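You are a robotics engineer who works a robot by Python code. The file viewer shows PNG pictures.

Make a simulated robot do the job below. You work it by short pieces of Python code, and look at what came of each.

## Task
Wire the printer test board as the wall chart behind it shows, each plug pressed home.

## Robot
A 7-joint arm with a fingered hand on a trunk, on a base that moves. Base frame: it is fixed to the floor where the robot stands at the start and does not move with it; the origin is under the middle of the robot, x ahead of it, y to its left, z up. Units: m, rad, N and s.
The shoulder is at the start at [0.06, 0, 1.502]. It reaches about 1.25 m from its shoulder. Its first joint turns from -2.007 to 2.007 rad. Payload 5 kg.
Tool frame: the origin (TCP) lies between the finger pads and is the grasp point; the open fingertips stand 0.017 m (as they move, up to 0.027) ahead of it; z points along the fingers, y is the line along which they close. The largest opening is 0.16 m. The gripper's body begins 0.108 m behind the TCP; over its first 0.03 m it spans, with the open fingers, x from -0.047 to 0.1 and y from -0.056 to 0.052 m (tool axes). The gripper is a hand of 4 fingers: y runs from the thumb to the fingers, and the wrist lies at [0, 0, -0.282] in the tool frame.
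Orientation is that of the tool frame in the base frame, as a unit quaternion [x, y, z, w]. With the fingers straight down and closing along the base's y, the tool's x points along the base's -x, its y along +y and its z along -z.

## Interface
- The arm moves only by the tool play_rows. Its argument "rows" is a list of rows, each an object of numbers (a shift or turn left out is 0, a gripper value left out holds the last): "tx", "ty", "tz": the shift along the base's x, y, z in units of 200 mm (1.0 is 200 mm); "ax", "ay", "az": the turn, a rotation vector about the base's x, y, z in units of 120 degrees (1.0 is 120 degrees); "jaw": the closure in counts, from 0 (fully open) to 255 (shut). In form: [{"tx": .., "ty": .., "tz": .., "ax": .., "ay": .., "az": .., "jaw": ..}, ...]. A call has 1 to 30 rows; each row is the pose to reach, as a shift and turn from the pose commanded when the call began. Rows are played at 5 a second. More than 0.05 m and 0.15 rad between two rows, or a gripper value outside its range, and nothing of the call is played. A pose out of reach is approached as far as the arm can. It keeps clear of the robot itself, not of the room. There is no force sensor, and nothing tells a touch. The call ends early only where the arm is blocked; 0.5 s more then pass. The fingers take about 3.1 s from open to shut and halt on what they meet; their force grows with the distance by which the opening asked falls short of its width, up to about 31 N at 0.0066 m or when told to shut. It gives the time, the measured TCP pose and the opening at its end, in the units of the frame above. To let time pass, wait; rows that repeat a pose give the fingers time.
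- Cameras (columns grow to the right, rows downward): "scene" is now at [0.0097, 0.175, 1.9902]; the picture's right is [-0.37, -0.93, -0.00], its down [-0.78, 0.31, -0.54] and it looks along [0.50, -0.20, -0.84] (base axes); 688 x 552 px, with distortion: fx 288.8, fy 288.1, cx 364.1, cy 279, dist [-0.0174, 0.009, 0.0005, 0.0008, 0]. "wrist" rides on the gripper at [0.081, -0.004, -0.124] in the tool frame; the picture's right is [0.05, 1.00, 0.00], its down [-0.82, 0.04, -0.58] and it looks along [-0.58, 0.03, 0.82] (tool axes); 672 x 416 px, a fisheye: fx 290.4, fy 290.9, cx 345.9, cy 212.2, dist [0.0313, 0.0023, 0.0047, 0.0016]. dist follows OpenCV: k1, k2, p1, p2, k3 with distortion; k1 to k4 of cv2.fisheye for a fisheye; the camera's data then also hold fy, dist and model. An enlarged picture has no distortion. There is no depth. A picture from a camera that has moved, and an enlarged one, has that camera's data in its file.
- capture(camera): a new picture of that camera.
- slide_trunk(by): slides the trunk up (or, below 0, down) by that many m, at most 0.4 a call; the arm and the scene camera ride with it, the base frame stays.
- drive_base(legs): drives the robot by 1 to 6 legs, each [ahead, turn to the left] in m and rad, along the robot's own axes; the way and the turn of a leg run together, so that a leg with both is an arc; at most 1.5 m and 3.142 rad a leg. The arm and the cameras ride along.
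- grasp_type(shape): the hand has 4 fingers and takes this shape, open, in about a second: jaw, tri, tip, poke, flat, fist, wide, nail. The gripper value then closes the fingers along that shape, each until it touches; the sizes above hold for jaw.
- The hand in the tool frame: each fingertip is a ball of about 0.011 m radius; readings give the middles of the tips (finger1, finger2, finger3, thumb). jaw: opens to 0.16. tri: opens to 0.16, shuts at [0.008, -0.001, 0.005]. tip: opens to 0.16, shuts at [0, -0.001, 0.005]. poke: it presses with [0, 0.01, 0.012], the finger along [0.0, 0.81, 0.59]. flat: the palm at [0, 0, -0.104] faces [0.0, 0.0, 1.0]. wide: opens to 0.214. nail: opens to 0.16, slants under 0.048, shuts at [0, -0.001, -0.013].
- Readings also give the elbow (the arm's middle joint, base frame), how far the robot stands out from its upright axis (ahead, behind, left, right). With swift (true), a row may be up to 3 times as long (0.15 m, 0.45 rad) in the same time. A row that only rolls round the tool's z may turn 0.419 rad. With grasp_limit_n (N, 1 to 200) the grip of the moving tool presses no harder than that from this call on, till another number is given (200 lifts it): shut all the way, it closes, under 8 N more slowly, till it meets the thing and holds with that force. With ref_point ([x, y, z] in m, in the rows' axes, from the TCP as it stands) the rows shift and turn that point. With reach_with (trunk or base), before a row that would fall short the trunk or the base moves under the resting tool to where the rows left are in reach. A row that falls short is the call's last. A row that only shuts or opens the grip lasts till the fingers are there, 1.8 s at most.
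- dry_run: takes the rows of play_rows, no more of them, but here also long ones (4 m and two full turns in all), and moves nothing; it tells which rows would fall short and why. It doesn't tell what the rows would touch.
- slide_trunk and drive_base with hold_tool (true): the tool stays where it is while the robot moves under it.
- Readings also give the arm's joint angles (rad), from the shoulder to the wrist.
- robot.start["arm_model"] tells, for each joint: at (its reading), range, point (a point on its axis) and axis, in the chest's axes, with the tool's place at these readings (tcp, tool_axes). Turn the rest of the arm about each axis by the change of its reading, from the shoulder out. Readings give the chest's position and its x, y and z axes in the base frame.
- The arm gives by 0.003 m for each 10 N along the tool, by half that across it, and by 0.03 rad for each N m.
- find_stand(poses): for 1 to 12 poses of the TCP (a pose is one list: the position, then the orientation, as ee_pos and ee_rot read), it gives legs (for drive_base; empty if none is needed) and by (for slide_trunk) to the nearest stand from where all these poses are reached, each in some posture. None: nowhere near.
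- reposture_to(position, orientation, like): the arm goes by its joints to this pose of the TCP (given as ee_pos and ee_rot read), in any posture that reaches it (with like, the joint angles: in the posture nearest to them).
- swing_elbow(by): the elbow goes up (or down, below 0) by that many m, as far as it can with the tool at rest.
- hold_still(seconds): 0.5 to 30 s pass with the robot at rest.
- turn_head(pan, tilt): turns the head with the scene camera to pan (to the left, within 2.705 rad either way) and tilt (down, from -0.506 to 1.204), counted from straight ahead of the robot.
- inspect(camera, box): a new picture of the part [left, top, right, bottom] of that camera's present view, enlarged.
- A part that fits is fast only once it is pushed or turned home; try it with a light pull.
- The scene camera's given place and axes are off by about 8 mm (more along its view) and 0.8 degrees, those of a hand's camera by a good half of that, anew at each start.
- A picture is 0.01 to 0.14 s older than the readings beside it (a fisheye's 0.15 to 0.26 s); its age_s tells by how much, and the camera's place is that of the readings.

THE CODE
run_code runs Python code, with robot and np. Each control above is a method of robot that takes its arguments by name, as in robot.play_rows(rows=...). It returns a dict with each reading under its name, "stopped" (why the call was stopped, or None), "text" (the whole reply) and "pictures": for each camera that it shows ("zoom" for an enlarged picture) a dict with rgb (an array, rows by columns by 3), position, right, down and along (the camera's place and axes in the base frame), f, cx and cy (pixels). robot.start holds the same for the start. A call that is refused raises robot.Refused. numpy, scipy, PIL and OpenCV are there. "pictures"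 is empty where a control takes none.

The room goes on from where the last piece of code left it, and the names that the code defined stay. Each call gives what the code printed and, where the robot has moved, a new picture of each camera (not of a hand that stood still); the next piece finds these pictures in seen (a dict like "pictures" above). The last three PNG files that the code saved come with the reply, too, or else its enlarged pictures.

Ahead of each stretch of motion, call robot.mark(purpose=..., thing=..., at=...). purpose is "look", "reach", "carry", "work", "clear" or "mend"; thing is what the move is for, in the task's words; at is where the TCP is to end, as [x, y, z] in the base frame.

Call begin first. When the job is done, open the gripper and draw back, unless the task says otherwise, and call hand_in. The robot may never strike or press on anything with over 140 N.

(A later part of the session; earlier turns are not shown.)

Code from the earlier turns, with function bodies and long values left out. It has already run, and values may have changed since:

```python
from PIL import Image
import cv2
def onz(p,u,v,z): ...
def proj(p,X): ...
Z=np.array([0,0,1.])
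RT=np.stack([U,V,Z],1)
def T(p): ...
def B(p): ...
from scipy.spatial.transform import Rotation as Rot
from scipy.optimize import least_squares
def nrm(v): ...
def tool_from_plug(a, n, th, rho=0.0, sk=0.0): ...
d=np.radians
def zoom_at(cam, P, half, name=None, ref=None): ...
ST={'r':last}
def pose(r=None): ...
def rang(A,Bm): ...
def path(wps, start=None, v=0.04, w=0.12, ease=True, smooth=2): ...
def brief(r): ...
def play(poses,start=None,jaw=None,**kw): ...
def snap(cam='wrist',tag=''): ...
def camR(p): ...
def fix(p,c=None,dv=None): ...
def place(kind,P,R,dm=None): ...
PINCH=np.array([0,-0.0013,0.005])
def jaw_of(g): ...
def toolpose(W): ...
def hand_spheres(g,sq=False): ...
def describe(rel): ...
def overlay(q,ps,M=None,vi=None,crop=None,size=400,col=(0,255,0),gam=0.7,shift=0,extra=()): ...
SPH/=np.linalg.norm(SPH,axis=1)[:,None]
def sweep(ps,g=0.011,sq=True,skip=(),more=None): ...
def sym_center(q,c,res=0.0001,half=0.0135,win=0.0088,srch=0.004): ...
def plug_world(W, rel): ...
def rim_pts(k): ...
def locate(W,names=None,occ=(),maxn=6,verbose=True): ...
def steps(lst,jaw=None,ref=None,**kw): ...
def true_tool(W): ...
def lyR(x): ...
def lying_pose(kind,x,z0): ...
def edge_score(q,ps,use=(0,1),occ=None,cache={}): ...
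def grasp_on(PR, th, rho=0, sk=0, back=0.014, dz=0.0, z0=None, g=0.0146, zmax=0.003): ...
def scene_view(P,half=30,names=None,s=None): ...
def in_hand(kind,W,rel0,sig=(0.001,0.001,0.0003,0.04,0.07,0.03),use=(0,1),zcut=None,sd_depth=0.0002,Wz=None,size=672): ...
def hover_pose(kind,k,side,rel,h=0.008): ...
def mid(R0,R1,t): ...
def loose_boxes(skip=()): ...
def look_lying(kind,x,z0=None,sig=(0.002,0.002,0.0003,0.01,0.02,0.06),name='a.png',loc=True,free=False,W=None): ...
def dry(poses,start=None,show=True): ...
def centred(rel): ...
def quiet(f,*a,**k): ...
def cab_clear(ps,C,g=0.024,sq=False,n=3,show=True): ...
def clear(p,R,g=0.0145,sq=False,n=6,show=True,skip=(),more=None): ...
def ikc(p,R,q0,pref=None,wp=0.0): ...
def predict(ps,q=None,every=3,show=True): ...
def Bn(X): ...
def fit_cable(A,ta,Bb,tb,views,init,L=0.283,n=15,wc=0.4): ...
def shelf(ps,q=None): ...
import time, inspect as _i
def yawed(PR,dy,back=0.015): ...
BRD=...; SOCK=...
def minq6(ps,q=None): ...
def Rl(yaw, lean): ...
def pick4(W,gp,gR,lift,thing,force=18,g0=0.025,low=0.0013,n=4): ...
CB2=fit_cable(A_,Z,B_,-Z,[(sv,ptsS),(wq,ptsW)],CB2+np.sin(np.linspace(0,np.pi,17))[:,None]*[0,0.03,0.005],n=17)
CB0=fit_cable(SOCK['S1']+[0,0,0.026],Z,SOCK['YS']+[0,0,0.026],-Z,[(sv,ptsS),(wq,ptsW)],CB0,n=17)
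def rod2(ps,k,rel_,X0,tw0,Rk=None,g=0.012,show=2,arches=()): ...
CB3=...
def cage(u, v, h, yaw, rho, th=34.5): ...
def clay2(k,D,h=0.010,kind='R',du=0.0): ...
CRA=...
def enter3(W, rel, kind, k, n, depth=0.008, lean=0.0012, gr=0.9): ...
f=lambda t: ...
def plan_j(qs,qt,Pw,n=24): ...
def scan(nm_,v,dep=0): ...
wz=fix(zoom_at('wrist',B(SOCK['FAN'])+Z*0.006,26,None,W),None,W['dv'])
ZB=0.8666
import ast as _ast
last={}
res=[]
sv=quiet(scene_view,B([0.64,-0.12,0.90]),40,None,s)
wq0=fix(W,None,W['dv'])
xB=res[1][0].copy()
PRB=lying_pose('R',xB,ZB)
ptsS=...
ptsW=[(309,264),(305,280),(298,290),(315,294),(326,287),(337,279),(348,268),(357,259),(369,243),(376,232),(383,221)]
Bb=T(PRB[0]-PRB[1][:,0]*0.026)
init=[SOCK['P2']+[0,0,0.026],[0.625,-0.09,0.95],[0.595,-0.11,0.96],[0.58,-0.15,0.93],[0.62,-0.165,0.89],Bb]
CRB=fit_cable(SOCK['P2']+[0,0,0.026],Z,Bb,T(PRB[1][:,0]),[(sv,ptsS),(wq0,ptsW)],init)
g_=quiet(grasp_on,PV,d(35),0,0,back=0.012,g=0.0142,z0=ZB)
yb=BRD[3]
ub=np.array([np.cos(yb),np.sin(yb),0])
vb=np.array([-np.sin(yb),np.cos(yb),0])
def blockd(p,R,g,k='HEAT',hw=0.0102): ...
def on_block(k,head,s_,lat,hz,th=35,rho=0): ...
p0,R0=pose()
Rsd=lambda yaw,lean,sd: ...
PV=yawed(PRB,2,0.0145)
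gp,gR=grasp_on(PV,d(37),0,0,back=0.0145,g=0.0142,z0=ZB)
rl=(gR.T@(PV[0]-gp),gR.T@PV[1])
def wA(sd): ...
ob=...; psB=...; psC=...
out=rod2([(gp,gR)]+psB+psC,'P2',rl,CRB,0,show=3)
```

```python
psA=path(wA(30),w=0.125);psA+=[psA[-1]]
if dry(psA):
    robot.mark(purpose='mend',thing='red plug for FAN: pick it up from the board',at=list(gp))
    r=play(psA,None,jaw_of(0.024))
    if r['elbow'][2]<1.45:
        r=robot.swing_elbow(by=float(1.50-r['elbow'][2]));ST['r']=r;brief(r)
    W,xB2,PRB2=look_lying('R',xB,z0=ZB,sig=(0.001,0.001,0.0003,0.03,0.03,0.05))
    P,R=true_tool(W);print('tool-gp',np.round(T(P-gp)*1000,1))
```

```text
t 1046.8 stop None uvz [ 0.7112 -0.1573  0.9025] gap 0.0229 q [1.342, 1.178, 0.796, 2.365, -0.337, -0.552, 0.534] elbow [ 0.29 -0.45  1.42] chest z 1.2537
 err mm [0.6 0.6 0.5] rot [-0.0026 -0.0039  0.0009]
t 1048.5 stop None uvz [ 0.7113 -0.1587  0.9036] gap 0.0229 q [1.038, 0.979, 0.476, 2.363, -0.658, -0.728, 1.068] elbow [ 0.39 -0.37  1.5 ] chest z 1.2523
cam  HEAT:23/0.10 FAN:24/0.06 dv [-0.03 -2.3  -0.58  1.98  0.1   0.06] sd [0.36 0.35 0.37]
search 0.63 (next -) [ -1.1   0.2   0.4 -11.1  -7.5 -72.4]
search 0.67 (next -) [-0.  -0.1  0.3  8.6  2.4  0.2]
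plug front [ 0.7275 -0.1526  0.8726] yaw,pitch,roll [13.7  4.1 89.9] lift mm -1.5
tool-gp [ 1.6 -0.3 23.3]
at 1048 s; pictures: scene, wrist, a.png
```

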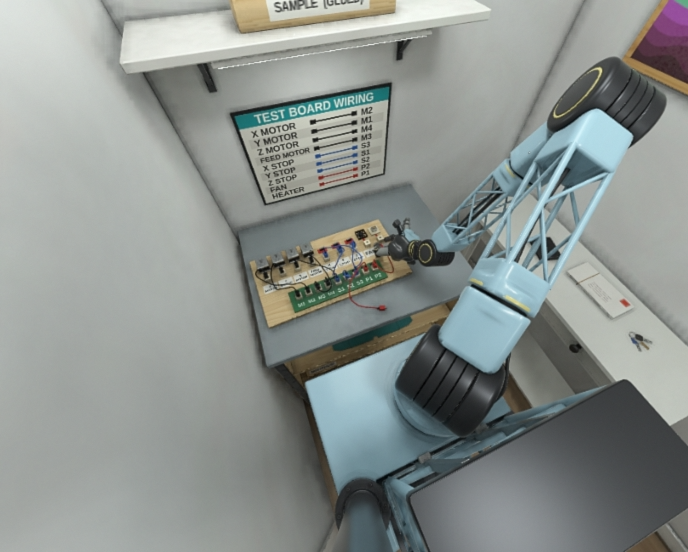

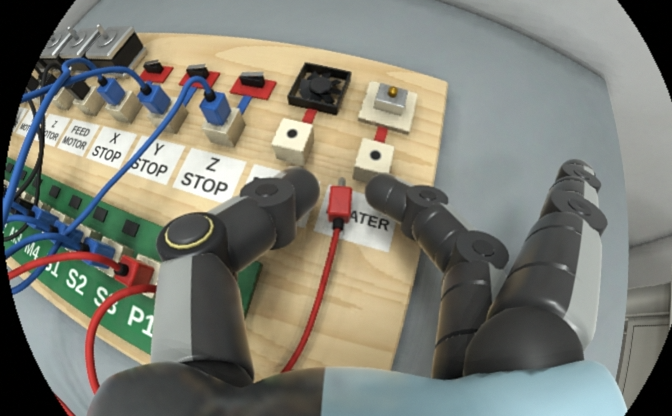

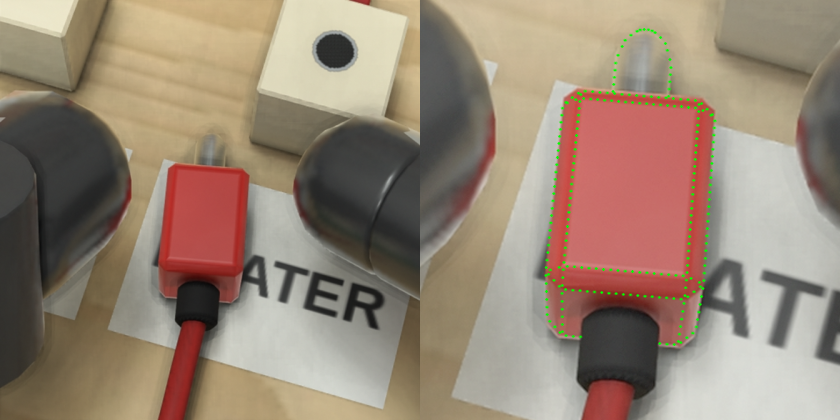

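```python
xB=xB2.copy();xB[4]=0;xB[5]=d(90);xB[0]+=0.0003;PRB=lying_pose('R',xB,ZB)
PV=yawed(PRB,1,0.0143);gp,gR=grasp_on(PV,d(36),d(-0.8),0,back=0.0143,g=0.0142,z0=ZB);rl=(gR.T@(PV[0]-gp),gR.T@PV[1])
print([a for a in clear(gp-Z*0.002,gR,0.022,False,show=False) if not(a[1] in('thtip','f2tip') and a[2]=='board')][:4])
ob=on_block('HEAT',29,0.011,0.002,0.0125+0.007,35)
lift=[(gp+Z*0.004,gR),(gp+Z*0.018,gR),(gp+Z*0.029+(ob[0]-gp)*[0.25,0.25,0],mid(gR,ob[1],0.3)),(ob[0]+Z*0.002-(ob[0]-gp)*[0.3,0.3,0],mid(gR,ob[1],0.75)),ob,ob]
sweep(lift[2:],0.010,True);print(np.round(minq6(lift)[-1],2))
r=pick4(W,gp,gR,lift,'red lead, plug for FAN',g0=0.022,low=0.0012);ft=np.array(r['fingertips']);print(ft,ft[1,1]-ft[3,1])
W=snap();rel2,im=in_hand('R',W,centred(rl),sd_depth=0.002);Image.fromarray(im).save('a.png')
```

```text
pinch over axis mm 4.5, finger3 over table mm 1.9, hand elevation 36
[(0.8, 'f3tip', 'table'), (5.1, 'thpip', 'plugP2'), (7.8, 'thpip', 'P2'), (8.6, 'thdip', 'pcb')]
  min clearance [((8.8, 'thtip', 'HEAT'), 2), ((8.8, 'thtip', 'HEAT'), 3), ((10.3, 'f2tip', 'HEAT'), 1)]
[ 1.18  1.04  0.59  2.2  -1.16 -0.48  1.32  0.  ]
t 1052.4 stop None uvz [ 0.7367 -0.1736  0.9066] gap 0.0102 q [1.185, 1.044, 0.599, 2.203, -1.147, -0.476, 1.307] elbow [ 0.34 -0.41  1.47] chest z 1.2524
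 err mm [-1.6  0.1 -3.1] rot [-0.0005  0.0046  0.0012]
[[ 0.0297  0.0922  0.0049]
 [ 0.0003  0.0139  0.0052]
 [-0.0304  0.0934  0.0047]
 [ 0.     -0.0182  0.0042]] 0.032100000000000004
search 0.63 (next -) [ -0.8  -1.1  -0.3   8.1  -0.9 -22.2]
d [ 0.25 -0.01 -0.44 -1.23 -0.81 -4.75] depth -0.5 rms 0.43 n 117
 theta 34.5 rho 89.6 skew -0.1  pinch in plug mm [-13.3   4.2   0.9] tip in tool [10.43 -2.08 27.72]
at 1052 s; pictures: scene, wrist, a.png
```

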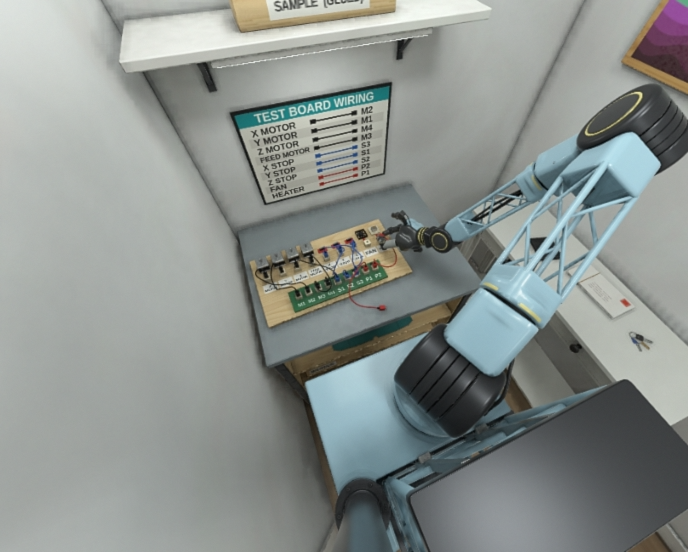

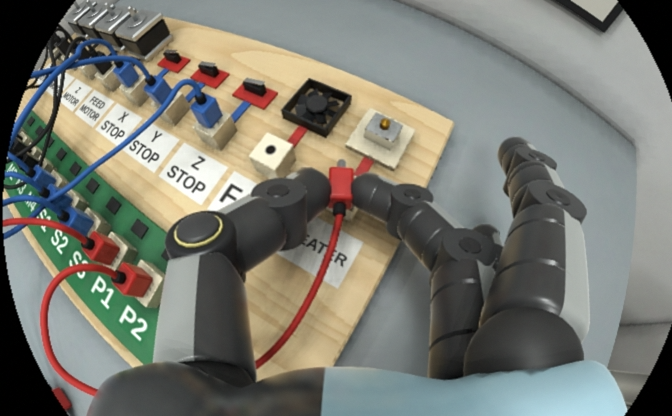

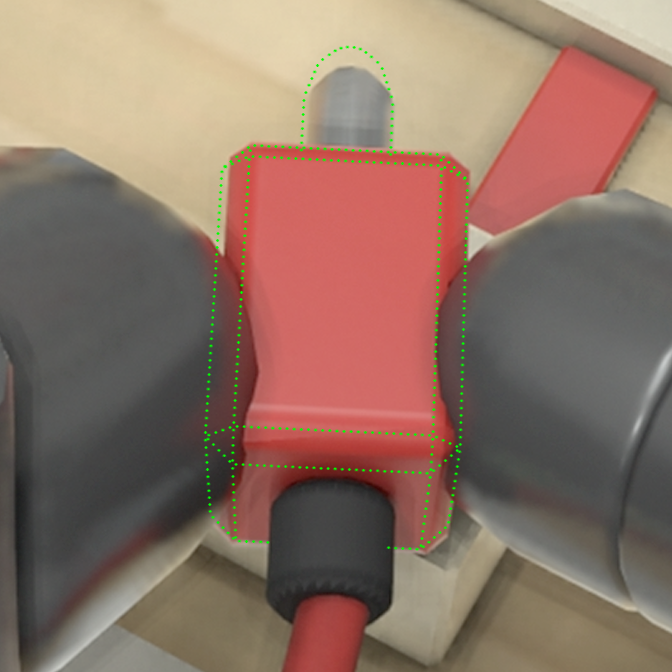

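```python
locate(W,['FAN']);P,R=toolpose(W);best=[]
for a in(0,6,12,18):
    c=PINCH;Ry=Rot.from_rotvec([0,d(-a),0]).as_matrix();r0=(c+Ry@(rel2[0]-c),Ry@rel2[1])
    r_,im=quiet(in_hand,'R',W,r0,sd_depth=0.002,Wz=W['z'],size=400);ft=np.array(W['rd']['fingertips'])
    sc=edge_score(fix(W['z']),place('R',P+R@r_[0],R@r_[1]),(0,1),[P+R@ft[3]+SPH*0.014,P+R@ft[1]+SPH*0.012]);print(a,round(sc),end=' ');describe(r_);best.append((sc,r_,im))
best.sort(key=lambda a:-a[0]);rel=best[0][1]
s2=quiet(scene_view,B([0.745,-0.168,0.895]),9);Pp,Rp=plug_world(W,rel)
Image.fromarray(np.hstack([best[0][2],overlay(s2,place('R',Pp,Rp),size=400)])).save('a.png');Image.fromarray(s2['rgb']).save('b.png')
print(T(Pp)-SOCK['HEAT'],np.degrees(Rot.from_matrix(RT.T@Rp).as_euler('ZYX')))
```

```text
cam  FAN:6/0.09 dv [-1.39  1.73  0.14 -1.32 -1.   -0.59] sd [0.52 0.43 0.96]
0 319  theta 34.5 rho 89.7 skew -0.2  pinch in plug mm [-13.3   4.3   0.9] tip in tool [10.42 -2.08 27.75]
6 368  theta 30.1 rho 88.9 skew -0.5  pinch in plug mm [-14.2   4.9   0.8] tip in tool [ 8.53 -1.82 29.56]
12 359  theta 29.0 rho 88.9 skew -0.5  pinch in plug mm [-13.1   3.1   0.9] tip in tool [ 9.12 -1.92 27.91]
18 190  theta 16.5 rho 84.0 skew 4.2  pinch in plug mm [-14.2   3.2   0.5] tip in tool [ 4.23 -3.91 30.25]
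[-0.0034  0.0031  0.0095] [28.5465  5.1165 89.0921]
at 1052 s; pictures: a.png, b.png
```

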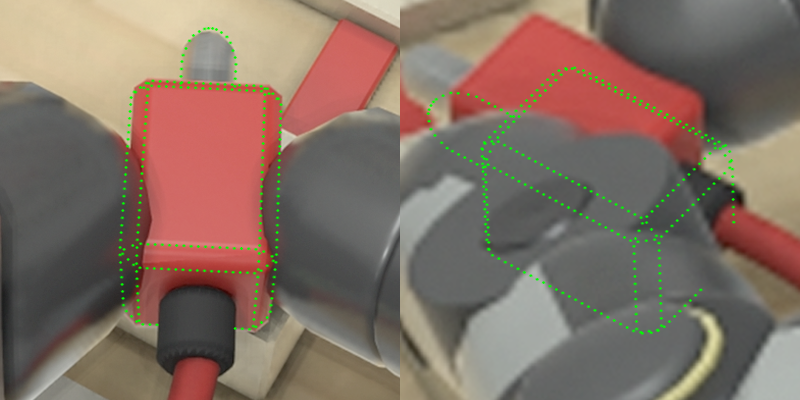

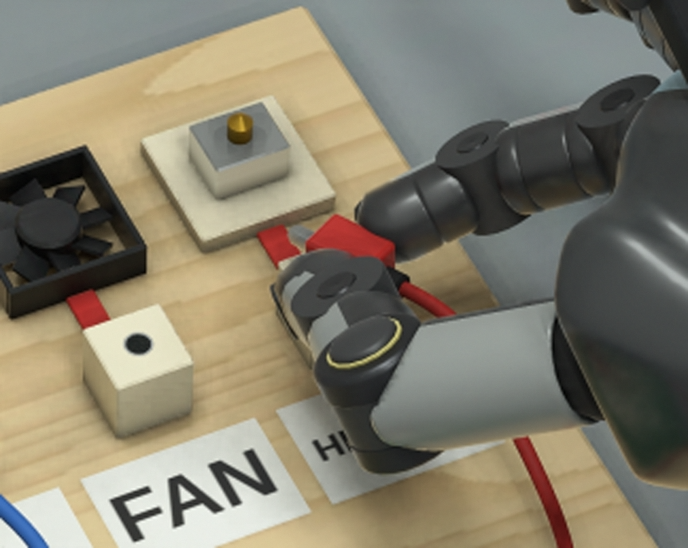

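```python
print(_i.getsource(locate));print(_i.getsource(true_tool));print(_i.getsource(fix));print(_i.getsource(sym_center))
Pc,Rc=ST['cmd'];P,R=toolpose(W);print(T(Pc-P)*1000)
wz=fix(zoom_at('wrist',B(SOCK['FAN']),22,None,W));im=wz['rgb'].copy()
for pt in proj(wz,rim_pts('FAN')[0]): cv2.circle(im,tuple((pt*16).astype(int).tolist()),24,(255,0,0),-1,cv2.LINE_AA,4)
Image.fromarray(im).save('a.png')
```

```text
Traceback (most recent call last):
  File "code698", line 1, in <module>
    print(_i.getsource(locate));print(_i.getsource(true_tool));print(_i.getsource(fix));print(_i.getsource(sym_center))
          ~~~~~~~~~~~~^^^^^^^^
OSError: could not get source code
at 1052 s; pictures: none, as the robot has not moved
```

```python
for n_ in('locate','true_tool','fix','sym_center'): print(_ast.unparse(last[n_][1]))
Pc,Rc=ST['cmd'];P,R=toolpose(W);print(T(Pc-P)*1000)
wz=fix(zoom_at('wrist',B(SOCK['FAN']),22,None,W));im=wz['rgb'].copy()
for pt in proj(wz,rim_pts('FAN')[0]): cv2.circle(im,tuple((pt*16).astype(int).tolist()),24,(255,0,0),-1,cv2.LINE_AA,4)
Image.fromarray(im).save('a.png')
```

```text
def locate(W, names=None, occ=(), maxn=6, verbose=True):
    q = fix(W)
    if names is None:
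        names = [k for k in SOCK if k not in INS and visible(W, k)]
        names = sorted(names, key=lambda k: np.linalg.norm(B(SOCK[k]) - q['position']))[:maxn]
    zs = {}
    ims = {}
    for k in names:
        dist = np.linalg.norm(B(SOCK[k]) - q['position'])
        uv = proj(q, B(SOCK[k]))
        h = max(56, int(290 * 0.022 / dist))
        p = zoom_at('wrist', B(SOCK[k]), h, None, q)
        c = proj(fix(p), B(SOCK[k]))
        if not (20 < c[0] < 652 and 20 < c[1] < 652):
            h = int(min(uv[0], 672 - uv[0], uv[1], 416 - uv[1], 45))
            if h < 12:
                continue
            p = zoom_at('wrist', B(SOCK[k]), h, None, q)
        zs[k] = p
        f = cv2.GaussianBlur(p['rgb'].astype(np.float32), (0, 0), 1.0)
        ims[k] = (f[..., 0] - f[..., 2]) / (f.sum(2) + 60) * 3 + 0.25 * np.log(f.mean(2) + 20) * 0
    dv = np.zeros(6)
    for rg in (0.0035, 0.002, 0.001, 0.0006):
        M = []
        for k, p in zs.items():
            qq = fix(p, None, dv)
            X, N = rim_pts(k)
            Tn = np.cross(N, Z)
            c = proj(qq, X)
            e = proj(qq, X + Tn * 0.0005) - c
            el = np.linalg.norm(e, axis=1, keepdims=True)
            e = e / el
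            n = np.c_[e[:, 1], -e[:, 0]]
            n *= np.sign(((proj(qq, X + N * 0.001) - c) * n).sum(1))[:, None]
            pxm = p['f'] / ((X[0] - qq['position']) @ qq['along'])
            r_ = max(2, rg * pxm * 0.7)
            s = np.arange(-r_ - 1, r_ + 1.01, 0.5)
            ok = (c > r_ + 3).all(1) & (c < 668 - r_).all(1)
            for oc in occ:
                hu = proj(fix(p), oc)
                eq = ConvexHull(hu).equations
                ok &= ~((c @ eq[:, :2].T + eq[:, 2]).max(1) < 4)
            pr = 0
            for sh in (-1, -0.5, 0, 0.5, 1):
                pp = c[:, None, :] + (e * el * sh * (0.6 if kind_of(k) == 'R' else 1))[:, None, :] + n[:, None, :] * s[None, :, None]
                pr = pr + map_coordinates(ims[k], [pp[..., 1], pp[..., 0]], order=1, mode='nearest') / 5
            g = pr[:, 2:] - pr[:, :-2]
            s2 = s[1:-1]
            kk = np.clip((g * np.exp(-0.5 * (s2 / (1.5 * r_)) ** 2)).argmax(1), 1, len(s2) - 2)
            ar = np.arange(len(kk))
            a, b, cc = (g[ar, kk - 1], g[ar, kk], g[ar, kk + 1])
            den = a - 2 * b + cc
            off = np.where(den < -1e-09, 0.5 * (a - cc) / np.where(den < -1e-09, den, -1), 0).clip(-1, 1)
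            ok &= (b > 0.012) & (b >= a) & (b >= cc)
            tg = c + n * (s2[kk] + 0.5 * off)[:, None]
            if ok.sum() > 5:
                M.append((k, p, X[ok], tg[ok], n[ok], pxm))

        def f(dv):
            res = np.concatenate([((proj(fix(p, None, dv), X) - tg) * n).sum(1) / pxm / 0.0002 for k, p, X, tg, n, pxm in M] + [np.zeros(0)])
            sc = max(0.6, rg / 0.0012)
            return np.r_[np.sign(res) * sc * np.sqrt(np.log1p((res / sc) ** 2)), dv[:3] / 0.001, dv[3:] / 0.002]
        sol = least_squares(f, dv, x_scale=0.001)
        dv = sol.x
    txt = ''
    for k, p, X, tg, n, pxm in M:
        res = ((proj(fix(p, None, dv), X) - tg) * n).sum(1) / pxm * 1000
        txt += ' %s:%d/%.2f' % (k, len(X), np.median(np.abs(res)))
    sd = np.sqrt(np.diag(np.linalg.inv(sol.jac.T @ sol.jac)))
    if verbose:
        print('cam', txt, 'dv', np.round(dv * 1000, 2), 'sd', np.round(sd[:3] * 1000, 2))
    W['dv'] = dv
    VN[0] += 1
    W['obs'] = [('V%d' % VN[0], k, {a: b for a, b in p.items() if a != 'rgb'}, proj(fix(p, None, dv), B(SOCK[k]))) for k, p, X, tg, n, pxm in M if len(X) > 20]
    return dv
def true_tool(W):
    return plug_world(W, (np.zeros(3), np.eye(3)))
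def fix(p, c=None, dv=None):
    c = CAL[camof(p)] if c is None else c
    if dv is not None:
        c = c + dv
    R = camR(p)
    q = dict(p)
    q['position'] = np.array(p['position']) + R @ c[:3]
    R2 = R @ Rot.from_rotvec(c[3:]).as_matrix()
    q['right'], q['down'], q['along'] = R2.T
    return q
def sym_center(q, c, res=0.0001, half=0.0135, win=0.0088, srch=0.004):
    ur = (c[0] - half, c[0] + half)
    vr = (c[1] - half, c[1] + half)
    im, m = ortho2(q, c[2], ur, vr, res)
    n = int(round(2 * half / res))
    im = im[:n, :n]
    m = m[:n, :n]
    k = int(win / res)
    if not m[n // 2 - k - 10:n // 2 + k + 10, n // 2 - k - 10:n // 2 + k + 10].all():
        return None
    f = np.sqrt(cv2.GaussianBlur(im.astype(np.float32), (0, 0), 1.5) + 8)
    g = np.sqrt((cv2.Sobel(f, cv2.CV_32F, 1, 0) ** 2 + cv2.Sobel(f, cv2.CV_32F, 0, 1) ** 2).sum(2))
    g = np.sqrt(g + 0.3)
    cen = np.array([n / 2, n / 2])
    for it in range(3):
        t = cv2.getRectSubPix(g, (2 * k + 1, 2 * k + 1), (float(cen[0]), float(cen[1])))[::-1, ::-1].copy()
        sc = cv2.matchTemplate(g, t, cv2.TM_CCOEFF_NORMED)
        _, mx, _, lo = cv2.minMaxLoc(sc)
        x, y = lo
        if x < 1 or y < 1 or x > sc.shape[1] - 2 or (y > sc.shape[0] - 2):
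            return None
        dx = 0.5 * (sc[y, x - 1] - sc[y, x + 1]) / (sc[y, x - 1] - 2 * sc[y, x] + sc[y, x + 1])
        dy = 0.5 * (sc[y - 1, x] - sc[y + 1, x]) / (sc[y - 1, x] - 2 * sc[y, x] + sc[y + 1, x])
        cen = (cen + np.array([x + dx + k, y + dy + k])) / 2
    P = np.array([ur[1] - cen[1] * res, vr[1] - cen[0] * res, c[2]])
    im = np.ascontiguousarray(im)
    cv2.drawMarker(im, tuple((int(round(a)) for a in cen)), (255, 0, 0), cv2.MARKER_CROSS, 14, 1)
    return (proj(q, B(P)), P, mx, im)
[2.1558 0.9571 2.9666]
at 1052 s; pictures: a.png
```

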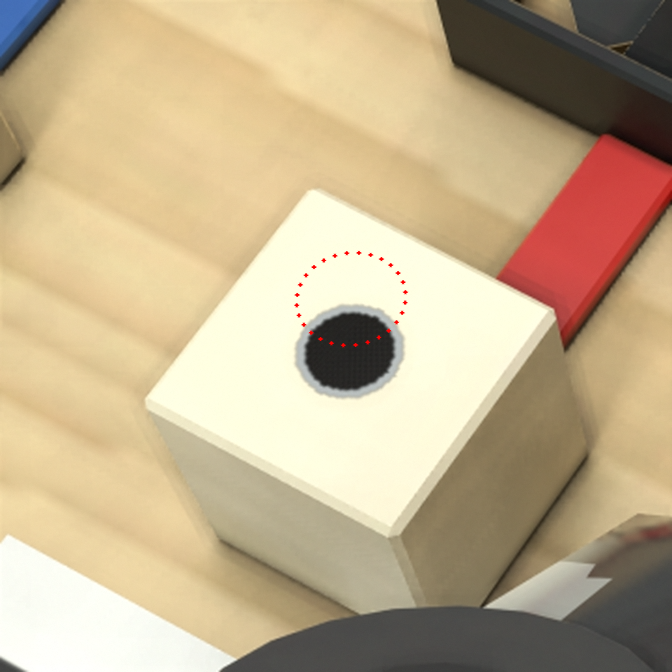

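```python
Rc_=camR(W);dv0=np.r_[Rc_.T@(Pc-P),0,0,0];wz0=zoom_at('wrist',B(SOCK['FAN']),22,None,W)
print(proj(fix(wz0,None,dv0),B(SOCK['FAN'])),[np.round((T(onz(fix(wz0,None,dv0),a,b,SOCK['FAN'][2]))-SOCK['FAN'])*1000,1) for a,b in((349,351),(313,190),(553,310),(396,527),(147,402))])
def f(dv): return np.r_[(proj(fix(wz0,None,dv),B(SOCK['FAN']))-[349.5,351.3])/2,(dv[:3]-dv0[:3])/0.001,dv[3:]/0.002]
W['dv']=least_squares(f,dv0,x_scale=0.001).x;Pt,Rt=true_tool(W);print('true-cmd',T(Pt-Pc)*1000)
rel=((best[0][1][0]+best[1][1][0])/2,mid(best[0][1][1],best[1][1][1],0.5));describe(rel)
Pp,Rp=plug_world(W,rel);print((T(Pp)-SOCK['HEAT'])*1000,np.degrees(Rot.from_matrix(RT.T@Rp).as_euler('ZYX')),'pinch',(T(Pt+Rt@PINCH)-SOCK['HEAT'])*1000)
wq=fix(zoom_at('wrist',Pp-Rp[:,0]*0.01,30,None,W),None,W['dv']);im=wq['rgb'].copy()
for a in np.linspace(-1,1,15):
    for X in(ub*a+vb,ub*a-vb,vb*a+ub,vb*a-ub): cv2.circle(im,tuple(proj(wq,B(SOCK['HEAT']+X*0.0102)).astype(int).tolist()),2,(0,0,255),-1)
Image.fromarray(np.hstack([cv2.resize(im,(500,500)),overlay(s2,place('R',Pp,Rp),size=500)])).save('a.png')
```

```text
[352.4431 347.8617] [array([-0.4,  0.1,  0. ]), array([ 9.6, 10.6,  0. ]), array([ 10.6, -10.6,   0. ]), array([-10.4, -11.4,   0. ]), array([-11.7,   9.9,   0. ])]
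true-cmd [ 0.2999 -0.0576  0.0893]
 theta 29.5 rho 88.9 skew -0.5  pinch in plug mm [-13.7   4.    0.9] tip in tool [ 8.82 -1.87 28.73]
[ 0.9672  3.3632 14.2543] [28.4637  5.5645 89.0652] pinch [-10.2949  -3.6414  19.5846]
at 1052 s; pictures: a.png
```

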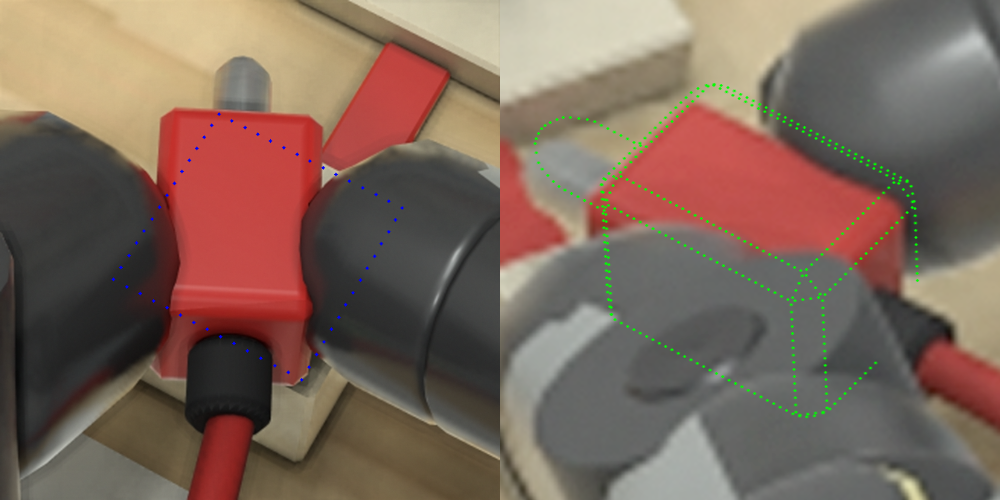

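```python
a_=np.array([np.cos(d(28.5)),np.sin(d(28.5)),0]);l_=np.array([-a_[1],a_[0],0]);sh=a_*0.0007-l_*0.0005
L=[(*(sh*0.6+[0,0,-0.003]),255),(*(sh+[0,0,-0.0058]),255),(*(sh+[0,0,-0.008]),255),(*(sh+[0,0,-0.0102]),255),(*(sh+[0,0,-0.012]),255),(*(sh+[0,0,-0.0125]),255),(*(sh+[0,0,-0.0115]),255)]
robot.mark(purpose='mend',thing='red plug for FAN: seat it deeper in the fingers',at=list(Pt+B(sh+[0,0,-0.011])))
r=steps(L,grasp_limit_n=5);ft=np.array(r['fingertips']);print(ft,ft[1,1]-ft[3,1])
W=snap();P,R=toolpose(W)
PV2=(P+R@PINCH+B(a_)*0.0137-Z*0.001+B(l_)*0.0005,lyR([0,0,0,d(28.5),0,d(90)]));r0=(R.T@(PV2[0]-P),R.T@PV2[1])
rel2,im=in_hand('R',W,r0,sd_depth=0.002,size=500)
s2=quiet(scene_view,B([0.745,-0.168,0.895]),9);Image.fromarray(np.hstack([im,cv2.resize(W['z']['rgb'],(500,500),interpolation=cv2.INTER_AREA)])).save('a.png');Image.fromarray(s2['rgb']).save('b.png')
```

```text
t 1054.0 stop None uvz [ 0.7394 -0.1731  0.9   ] gap 0.0116 q [1.18, 1.061, 0.59, 2.192, -1.145, -0.49, 1.288] elbow [ 0.35 -0.41  1.47] chest z 1.251
[[ 0.0295  0.1013  0.0008]
 [ 0.0001  0.0136  0.0062]
 [-0.0304  0.1008  0.0008]
 [ 0.0001 -0.0188  0.0035]] 0.0324
search 0.62 (next 0.60) [ -1.5  -0.8  -0.4  17.4 -32.4  71.8]
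d [-0.15  0.06  0.28 -9.05  4.31  1.67] depth 0.32 rms 0.41 n 127
 theta 38.7 rho 87.7 skew -2.2  pinch in plug mm [-12.2   1.5   1.2] tip in tool [13.56 -1.56 24.31]
at 1054 s; pictures: scene, wrist, a.png, b.png
```

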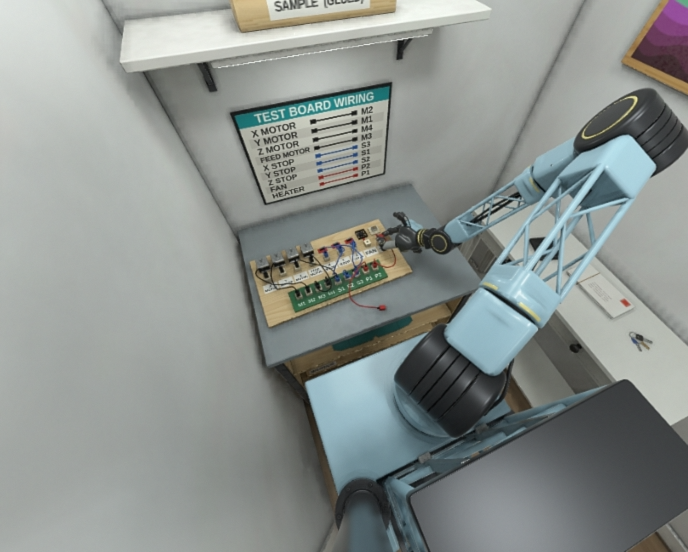

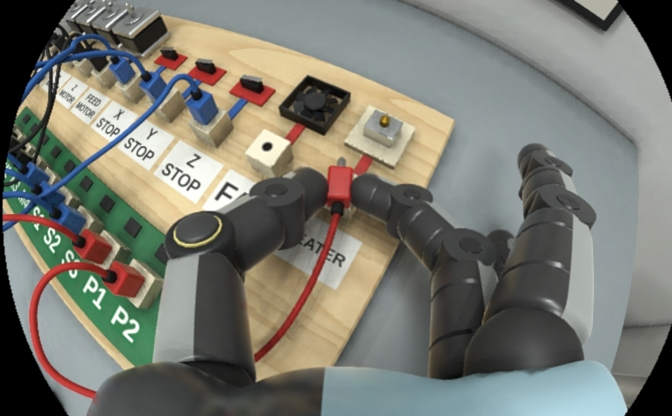

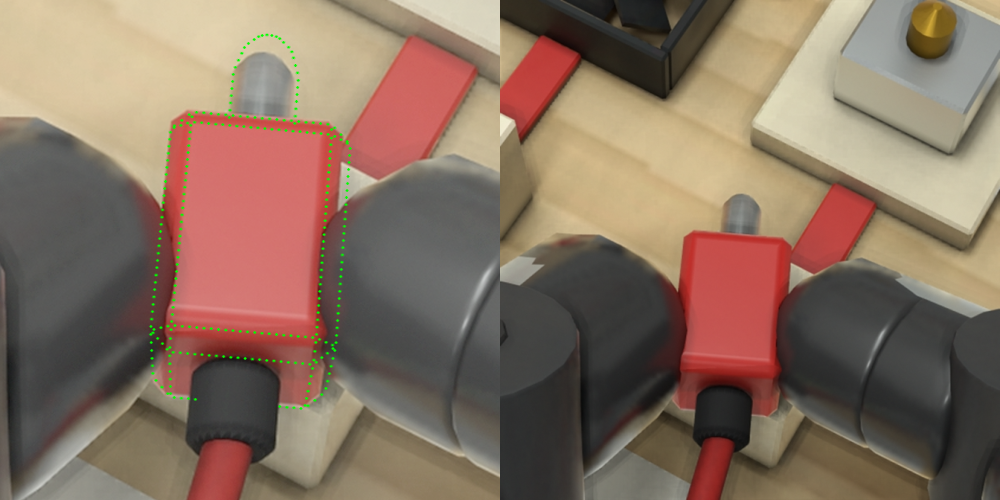

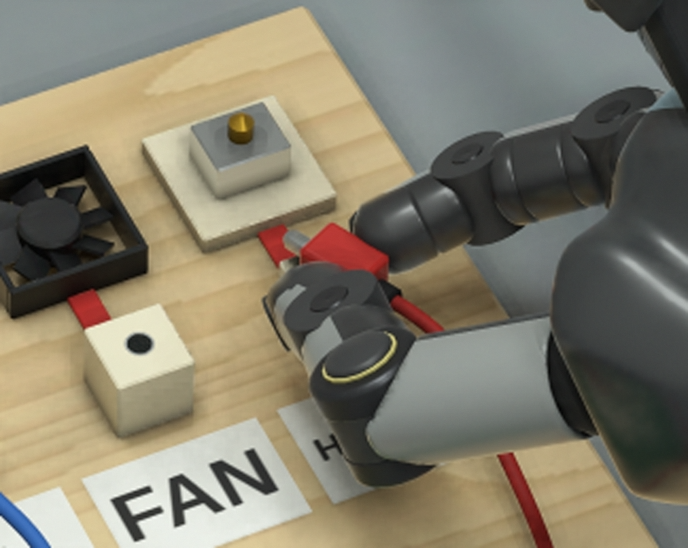

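```python
def multi_hand(W,r0,ths=(-8,-4,0,4),dxs=(-0.002,0,0.002),size=450,kind='R',sd=0.002):
    P,R=toolpose(W);Wz=W.get('z') or zoom_at('wrist',P+R@(r0[0]+r0[1][:,0]*0.002),56,None,W);W['z']=Wz;ft=np.array(W['rd']['fingertips']);occ=[P+R@ft[3]+SPH*0.014,P+R@ft[1]+SPH*0.012];o=[]
    cam=np.array([0.081,-0.004,-0.124]);c=r0[0]-r0[1][:,0]*0.008;rd_=nrm(c-cam)
    for a in ths:
        for dx in dxs:
            Ry=Rot.from_rotvec([0,d(a),0]).as_matrix();r1=(c+Ry@(r0[0]-c)+rd_*dx,Ry@r0[1])
            try: r_,im=quiet(in_hand,kind,W,r1,sd_depth=sd,Wz=Wz,size=size)
            except Exception as e: continue
            o.append((edge_score(fix(Wz),place(kind,P+R@r_[0],R@r_[1]),(0,1),occ),r_,im))
    o.sort(key=lambda a:-a[0])
    for sc,r_,im in o[:4]: print(round(sc),end='');describe(r_)
    return o
o=multi_hand(W,rel2,ths=(-10,-7,-4));Image.fromarray(np.hstack([a[2] for a in o[:3]])).save('a.png')
```

```text
421 theta 32.2 rho 86.4 skew -3.1  pinch in plug mm [-13.6   3.5   1.8] tip in tool [10.32 -1.63 28.02]
421 theta 32.2 rho 86.4 skew -3.1  pinch in plug mm [-13.5   3.3   1.8] tip in tool [10.44 -1.63 27.83]
365 theta 30.2 rho 85.2 skew -4.8  pinch in plug mm [-12.3   1.3   2.1] tip in tool [10.78 -1.42 26.13]
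355 theta 38.6 rho 87.9 skew -2.1  pinch in plug mm [-12.1   1.3   1.1] tip in tool [13.62 -1.57 24.16]
at 1054 s; pictures: a.png
```

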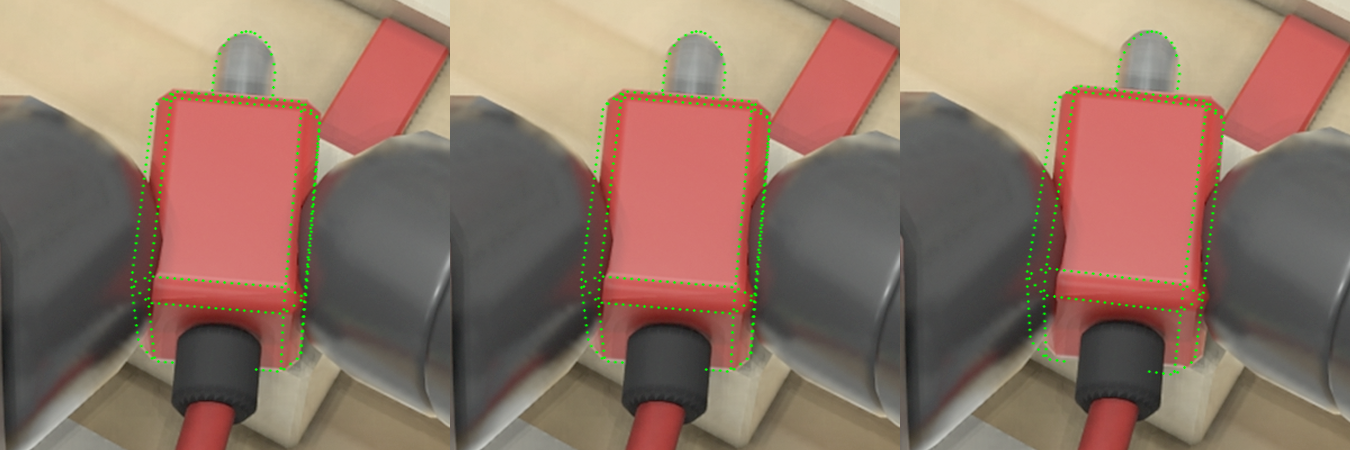

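```python
wz1=zoom_at('wrist',B(SOCK['FAN']),22,None,W);Image.fromarray(wz1['rgb']).save('b.png')
def hole_c(p,k='FAN'):
    g=p['rgb'].astype(float).mean(2);m=(g<70).astype(np.uint8);n,lab,st,ce=cv2.connectedComponentsWithStats(m);c=proj(fix(p),B(SOCK[k]))
    i=min([i for i in range(1,n) if st[i,4]>800],key=lambda i:np.linalg.norm(ce[i]-c));return ce[i],st[i,4]
print(hole_c(wz0),hole_c(wz1))
P,R=toolpose(W);Pc2=Pt+B(sh+[0,0,-0.0115]);Rc_=camR(W);print('reading-cmd',T(P-Pc2)*1000,'rot',np.degrees(T(Rot.from_matrix(R@Rt.T).as_rotvec())))
h1=hole_c(wz1)[0]-hole_c(wz0)[0]+[349.5,351.3]
for dz in(0,2,4,6,8):
    dv0=np.r_[Rc_.T@(Pc2+Z*dz/1000-P),0,0,0];print(dz,np.round((T(onz(fix(wz1,None,dv0),*h1,SOCK['FAN'][2]))-SOCK['FAN'])*1000,1))
s3=quiet(scene_view,B([0.745,-0.168,0.895]),9);Wt=dict(W);ims=[]
for dz in(1,3,5):
    Wt['dv']=np.r_[Rc_.T@(Pc2+Z*dz/1000-P),0,0,0];Pp,Rp=plug_world(Wt,o[0][1]);print(dz,np.round((T(Pp)-SOCK['HEAT'])*1000,1),np.round(np.degrees(Rot.from_matrix(RT.T@Rp).as_euler('ZYX')),1));ims.append(overlay(s3,place('R',Pp,Rp),size=440))
Image.fromarray(np.hstack(ims)).save('a.png')
```

```text
(array([349.2538, 350.8775]), np.int32(5182)) (array([346.0283, 331.8673]), np.int32(5510))
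reading-cmd [-0.1667  0.2285  1.748 ] rot [ 0.0416 -0.6635  0.1306]
0 [-2.9 -3.   0. ]
2 [-2.1 -1.9  0. ]
4 [-1.3 -0.7  0. ]
6 [-0.4  0.4  0. ]
8 [0.4 1.6 0. ]
1 [2.  3.7 5. ] [26.   2.3 87.8]
3 [2.  3.7 7. ] [26.   2.3 87.8]
5 [2.  3.7 9. ] [26.   2.3 87.8]
at 1054 s; pictures: b.png, a.png
```

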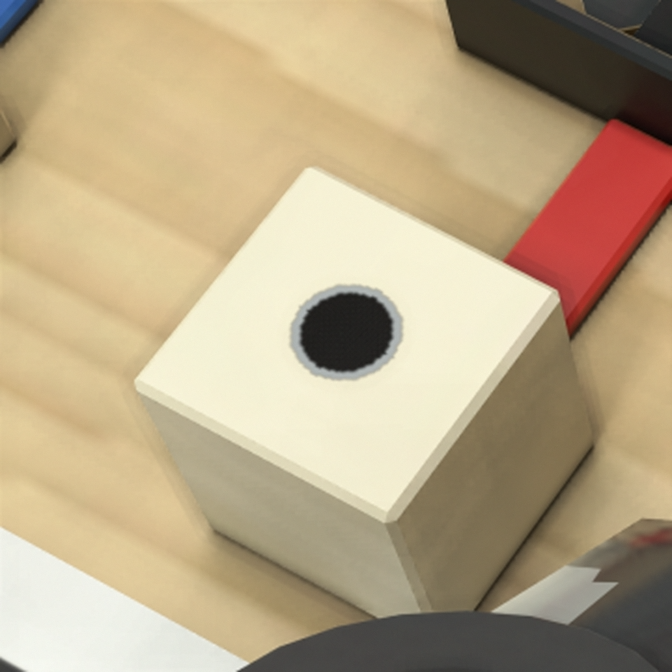

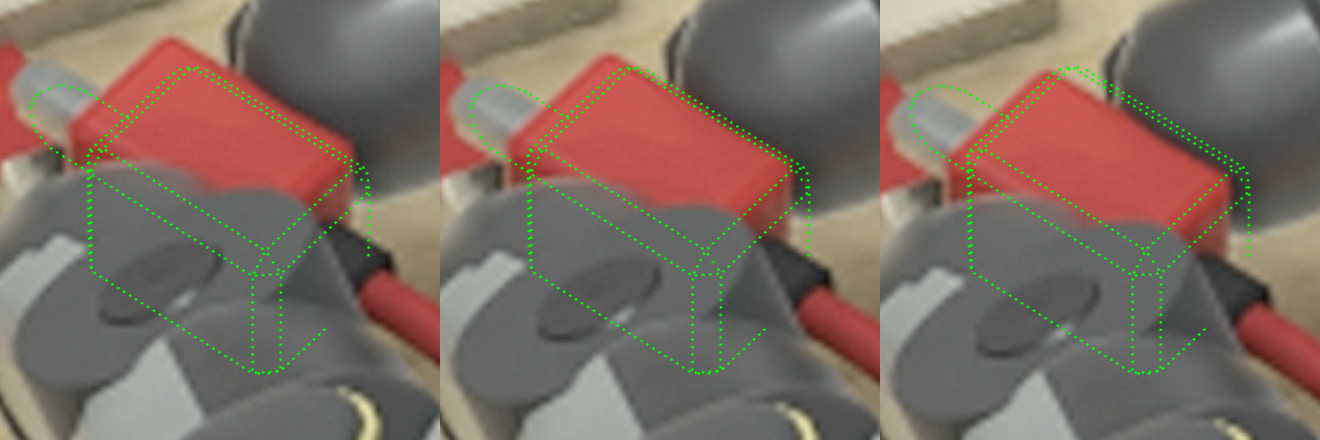

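```python
bk=-a_*0.002
L=[(0,0,0,255),(*(bk*0.5+[0,0,-0.0003]),255),(*(bk+[0,0,-0.0008]),255),(*(bk+[0,0,-0.001]),255),(*(bk+[0,0,-0.001]),255)]
r=steps(L,grasp_limit_n=2);ft=np.array(r['fingertips']);print(ft,ft[1,1]-ft[3,1])
W=snap();o=multi_hand(W,o[0][1],ths=(-2,2),dxs=(-0.003,-0.0015,0))
wz2=zoom_at('wrist',B(SOCK['FAN']),22,None,W);print(hole_c(wz2))
s4=quiet(scene_view,B([0.745,-0.168,0.895]),9);Image.fromarray(np.hstack([o[0][2],cv2.resize(W['z']['rgb'],(450,450),interpolation=cv2.INTER_AREA)])).save('a.png');Image.fromarray(np.hstack([s3['rgb'][130:400,220:500],s4['rgb'][130:400,220:500]])).resize((1120,540)).save('b.png')
```

```text
t 1055.3 stop None uvz [ 0.7386 -0.1724  0.9016] gap 0.0115 q [1.182, 1.063, 0.59, 2.194, -1.147, -0.496, 1.283] elbow [ 0.35 -0.41  1.46] chest z 1.251
[[ 0.03    0.1145 -0.0065]
 [-0.0001  0.0144  0.0061]
 [-0.03    0.114  -0.0061]
 [ 0.0001 -0.0202  0.0043]] 0.0346
518 theta 33.4 rho 85.7 skew -3.7  pinch in plug mm [-14.5   5.2   1.5] tip in tool [ 9.8  -0.91 29.45]
504 theta 32.4 rho 85.5 skew -4.0  pinch in plug mm [-13.4   3.    1.5] tip in tool [10.7  -0.96 27.45]
501 theta 32.5 rho 85.6 skew -3.8  pinch in plug mm [-13.7   3.8   1.5] tip in tool [10.25 -0.95 28.21]
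500 theta 31.8 rho 85.6 skew -4.0  pinch in plug mm [-12.8   2.    1.5] tip in tool [11.  -1.  26.6]
(array([349.2518, 346.7065]), np.int32(5448))
at 1055 s; pictures: scene, wrist, a.png, b.png
```

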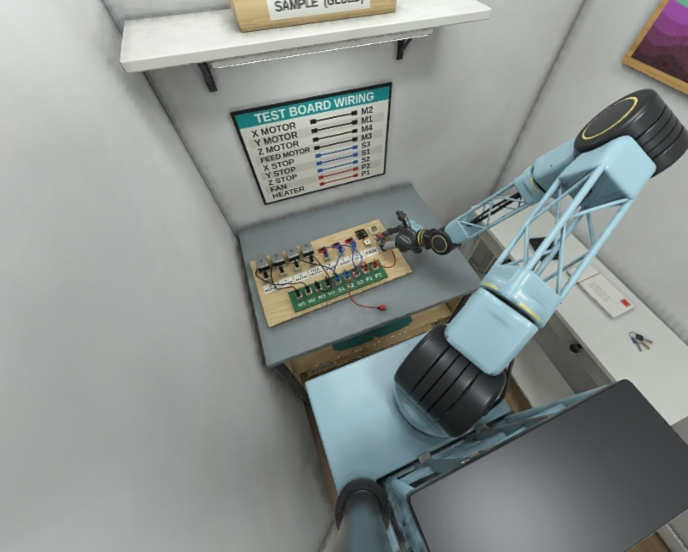

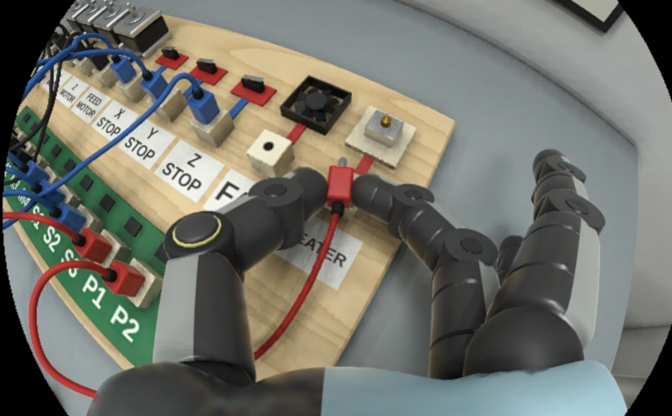

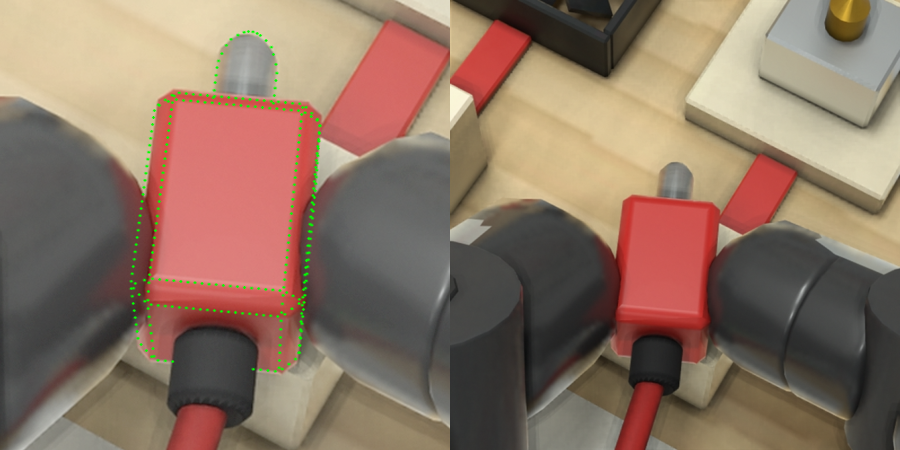

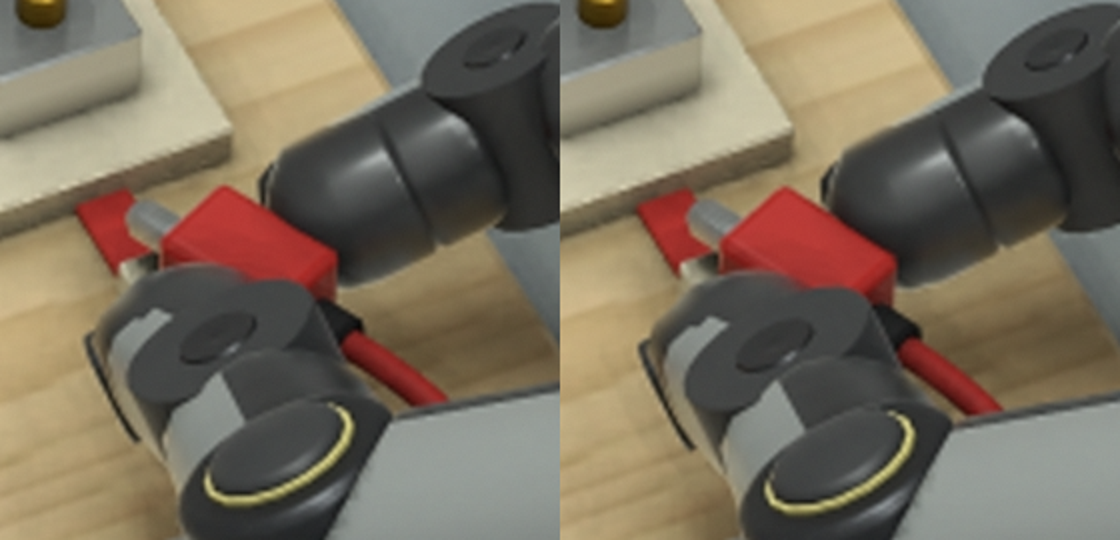

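```python
P,R=toolpose(W);Rc_=camR(W);W['dv']=np.r_[Rc_.T@(Pc2+Z*0.004+B([0.0005,0.0007,0])-P),0,0,0]
def block_pts(k,hw=0.0105):
    c=[SOCK[k]+hw*(a*ub+b*vb) for a,b in((1,1),(1,-1),(-1,-1),(-1,1))];o=[]
    for i in range(4):
        o+=[c[i]+(c[(i+1)%4]-c[i])*t for t in np.linspace(0,1,13)]
        o+=[c[i]+np.array([0,0,ZB-SOCK[k][2]])*t for t in np.linspace(0,1,9)]
    return Bn(np.array(o))
ims=[];zz={}
for k in('FAN','HEAT'):
    zz[k]=zoom_at('wrist',B(SOCK[k])-Z*0.006,34,None,W);q=fix(zz[k],None,W['dv']);im=zz[k]['rgb'].copy()
    for pt in proj(q,block_pts(k)): cv2.circle(im,tuple((pt*16).astype(int).tolist()),24,(0,0,255),-1,cv2.LINE_AA,4)
    ims.append(im)
Image.fromarray(np.hstack(ims)).save('a.png')
```

```text
at 1055 s; pictures: a.png
```

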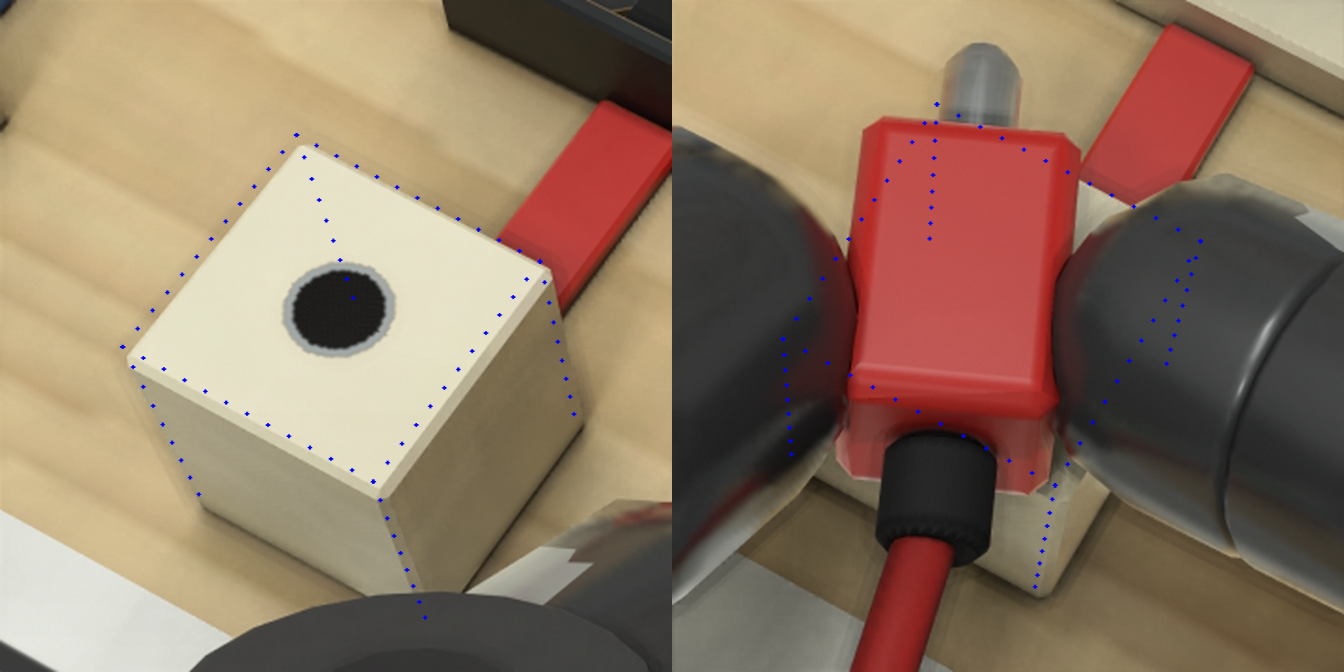

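```python
hw=0.0109;cn=lambda k,a,b,z:B(SOCK[k]+hw*(a*ub+b*vb)+[0,0,z])
zb=ZB-SOCK['FAN'][2]
obs=[('FAN',B(SOCK['FAN']),(339.5,309.5),1),('FAN',cn('FAN',1,1,-0.0004),(302,143),3),('FAN',cn('FAN',1,-1,-0.0004),(553,271),3),('FAN',cn('FAN',-1,-1,-0.0004),(381,499),3),('FAN',cn('FAN',-1,1,-0.0004),(125,360),3),('FAN',cn('FAN',-1,1,zb),(203,511),3),('FAN',cn('FAN',1,-1,zb),(584,425),3),('HEAT',cn('HEAT',-1,-1,zb),(1043-672,600),3),('HEAT',cn('HEAT',-1,-1,-0.0004),(1060-672,494),5)]
dv0=W['dv'].copy()
def f(dv):
    r_=[(proj(fix(zz[k],None,dv),X)-uv)/s_ for k,X,uv,s_ in obs]
    q=fix(zz['HEAT'],None,dv);A_,B_=proj(q,cn('HEAT',1,1,-0.0003)),proj(q,cn('HEAT',1,-1,-0.0003));n_=nrm(np.array([-(B_-A_)[1],(B_-A_)[0]]))
    return np.r_[np.ravel(r_),[(np.array(p)-A_)@n_/2 for p in((1081-672,179),(1130-672,205))],(dv[:3]-dv0[:3])/0.003,dv[3:]/0.003]
so=least_squares(f,dv0,x_scale=0.001);W['dv']=so.x;print(np.round(so.fun,1))
Pt2,Rt2=true_tool(W);pc=T(Pt2+Rt2@PINCH)-SOCK['HEAT'];print('pinch',pc*1000,'along',pc@a_*1000,'lat',pc@l_*1000)
ft=np.array(W['rd']['fingertips']);print('thumb',(T(Pt2+Rt2@ft[3])-SOCK['HEAT'])*1000,'f2',(T(Pt2+Rt2@ft[1])-SOCK['HEAT'])*1000,blockd(Pt2,Rt2,0.0115,hw=0.0109))
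for sc,r_,im in o[:4]:
    Pp,Rp=plug_world(W,r_);print(np.round((T(Pp-Rp[:,0]*0.006)-SOCK['HEAT'])*1000,1),np.round(np.degrees(Rot.from_matrix(RT.T@Rp).as_euler('ZYX')),1))
```

```text
[ 0.3  1.8  0.1 -0.8  0.2 -0.1  0.3 -0.3 -0.7 -0.2 -1.7 -2.6  0.6 -1.8 -0.4 -0.5  0.3  1.2 -0.   0.3 -0.   0.1 -0.1  1.1 -0.5  0.4]
pinch [-8.9483 -2.6775 12.5917] along -9.141527645075492 lat 1.9167909436954422
thumb [-18.6264  13.5686  12.9257] f2 [ -0.5409 -15.9698  12.0101] [np.float64(2.1), np.float64(3.3)]
[-1.9  2.1  7.2] [25.4  0.6 87.5]
[-2.9  1.6  9.4] [25.2  1.5 87.4]
[-2.6  1.8  8.5] [25.3  1.4 87.4]
[-3.4  1.4 10.3] [25.2  2.1 87.5]
at 1055 s; pictures: none, as the robot has not moved
```

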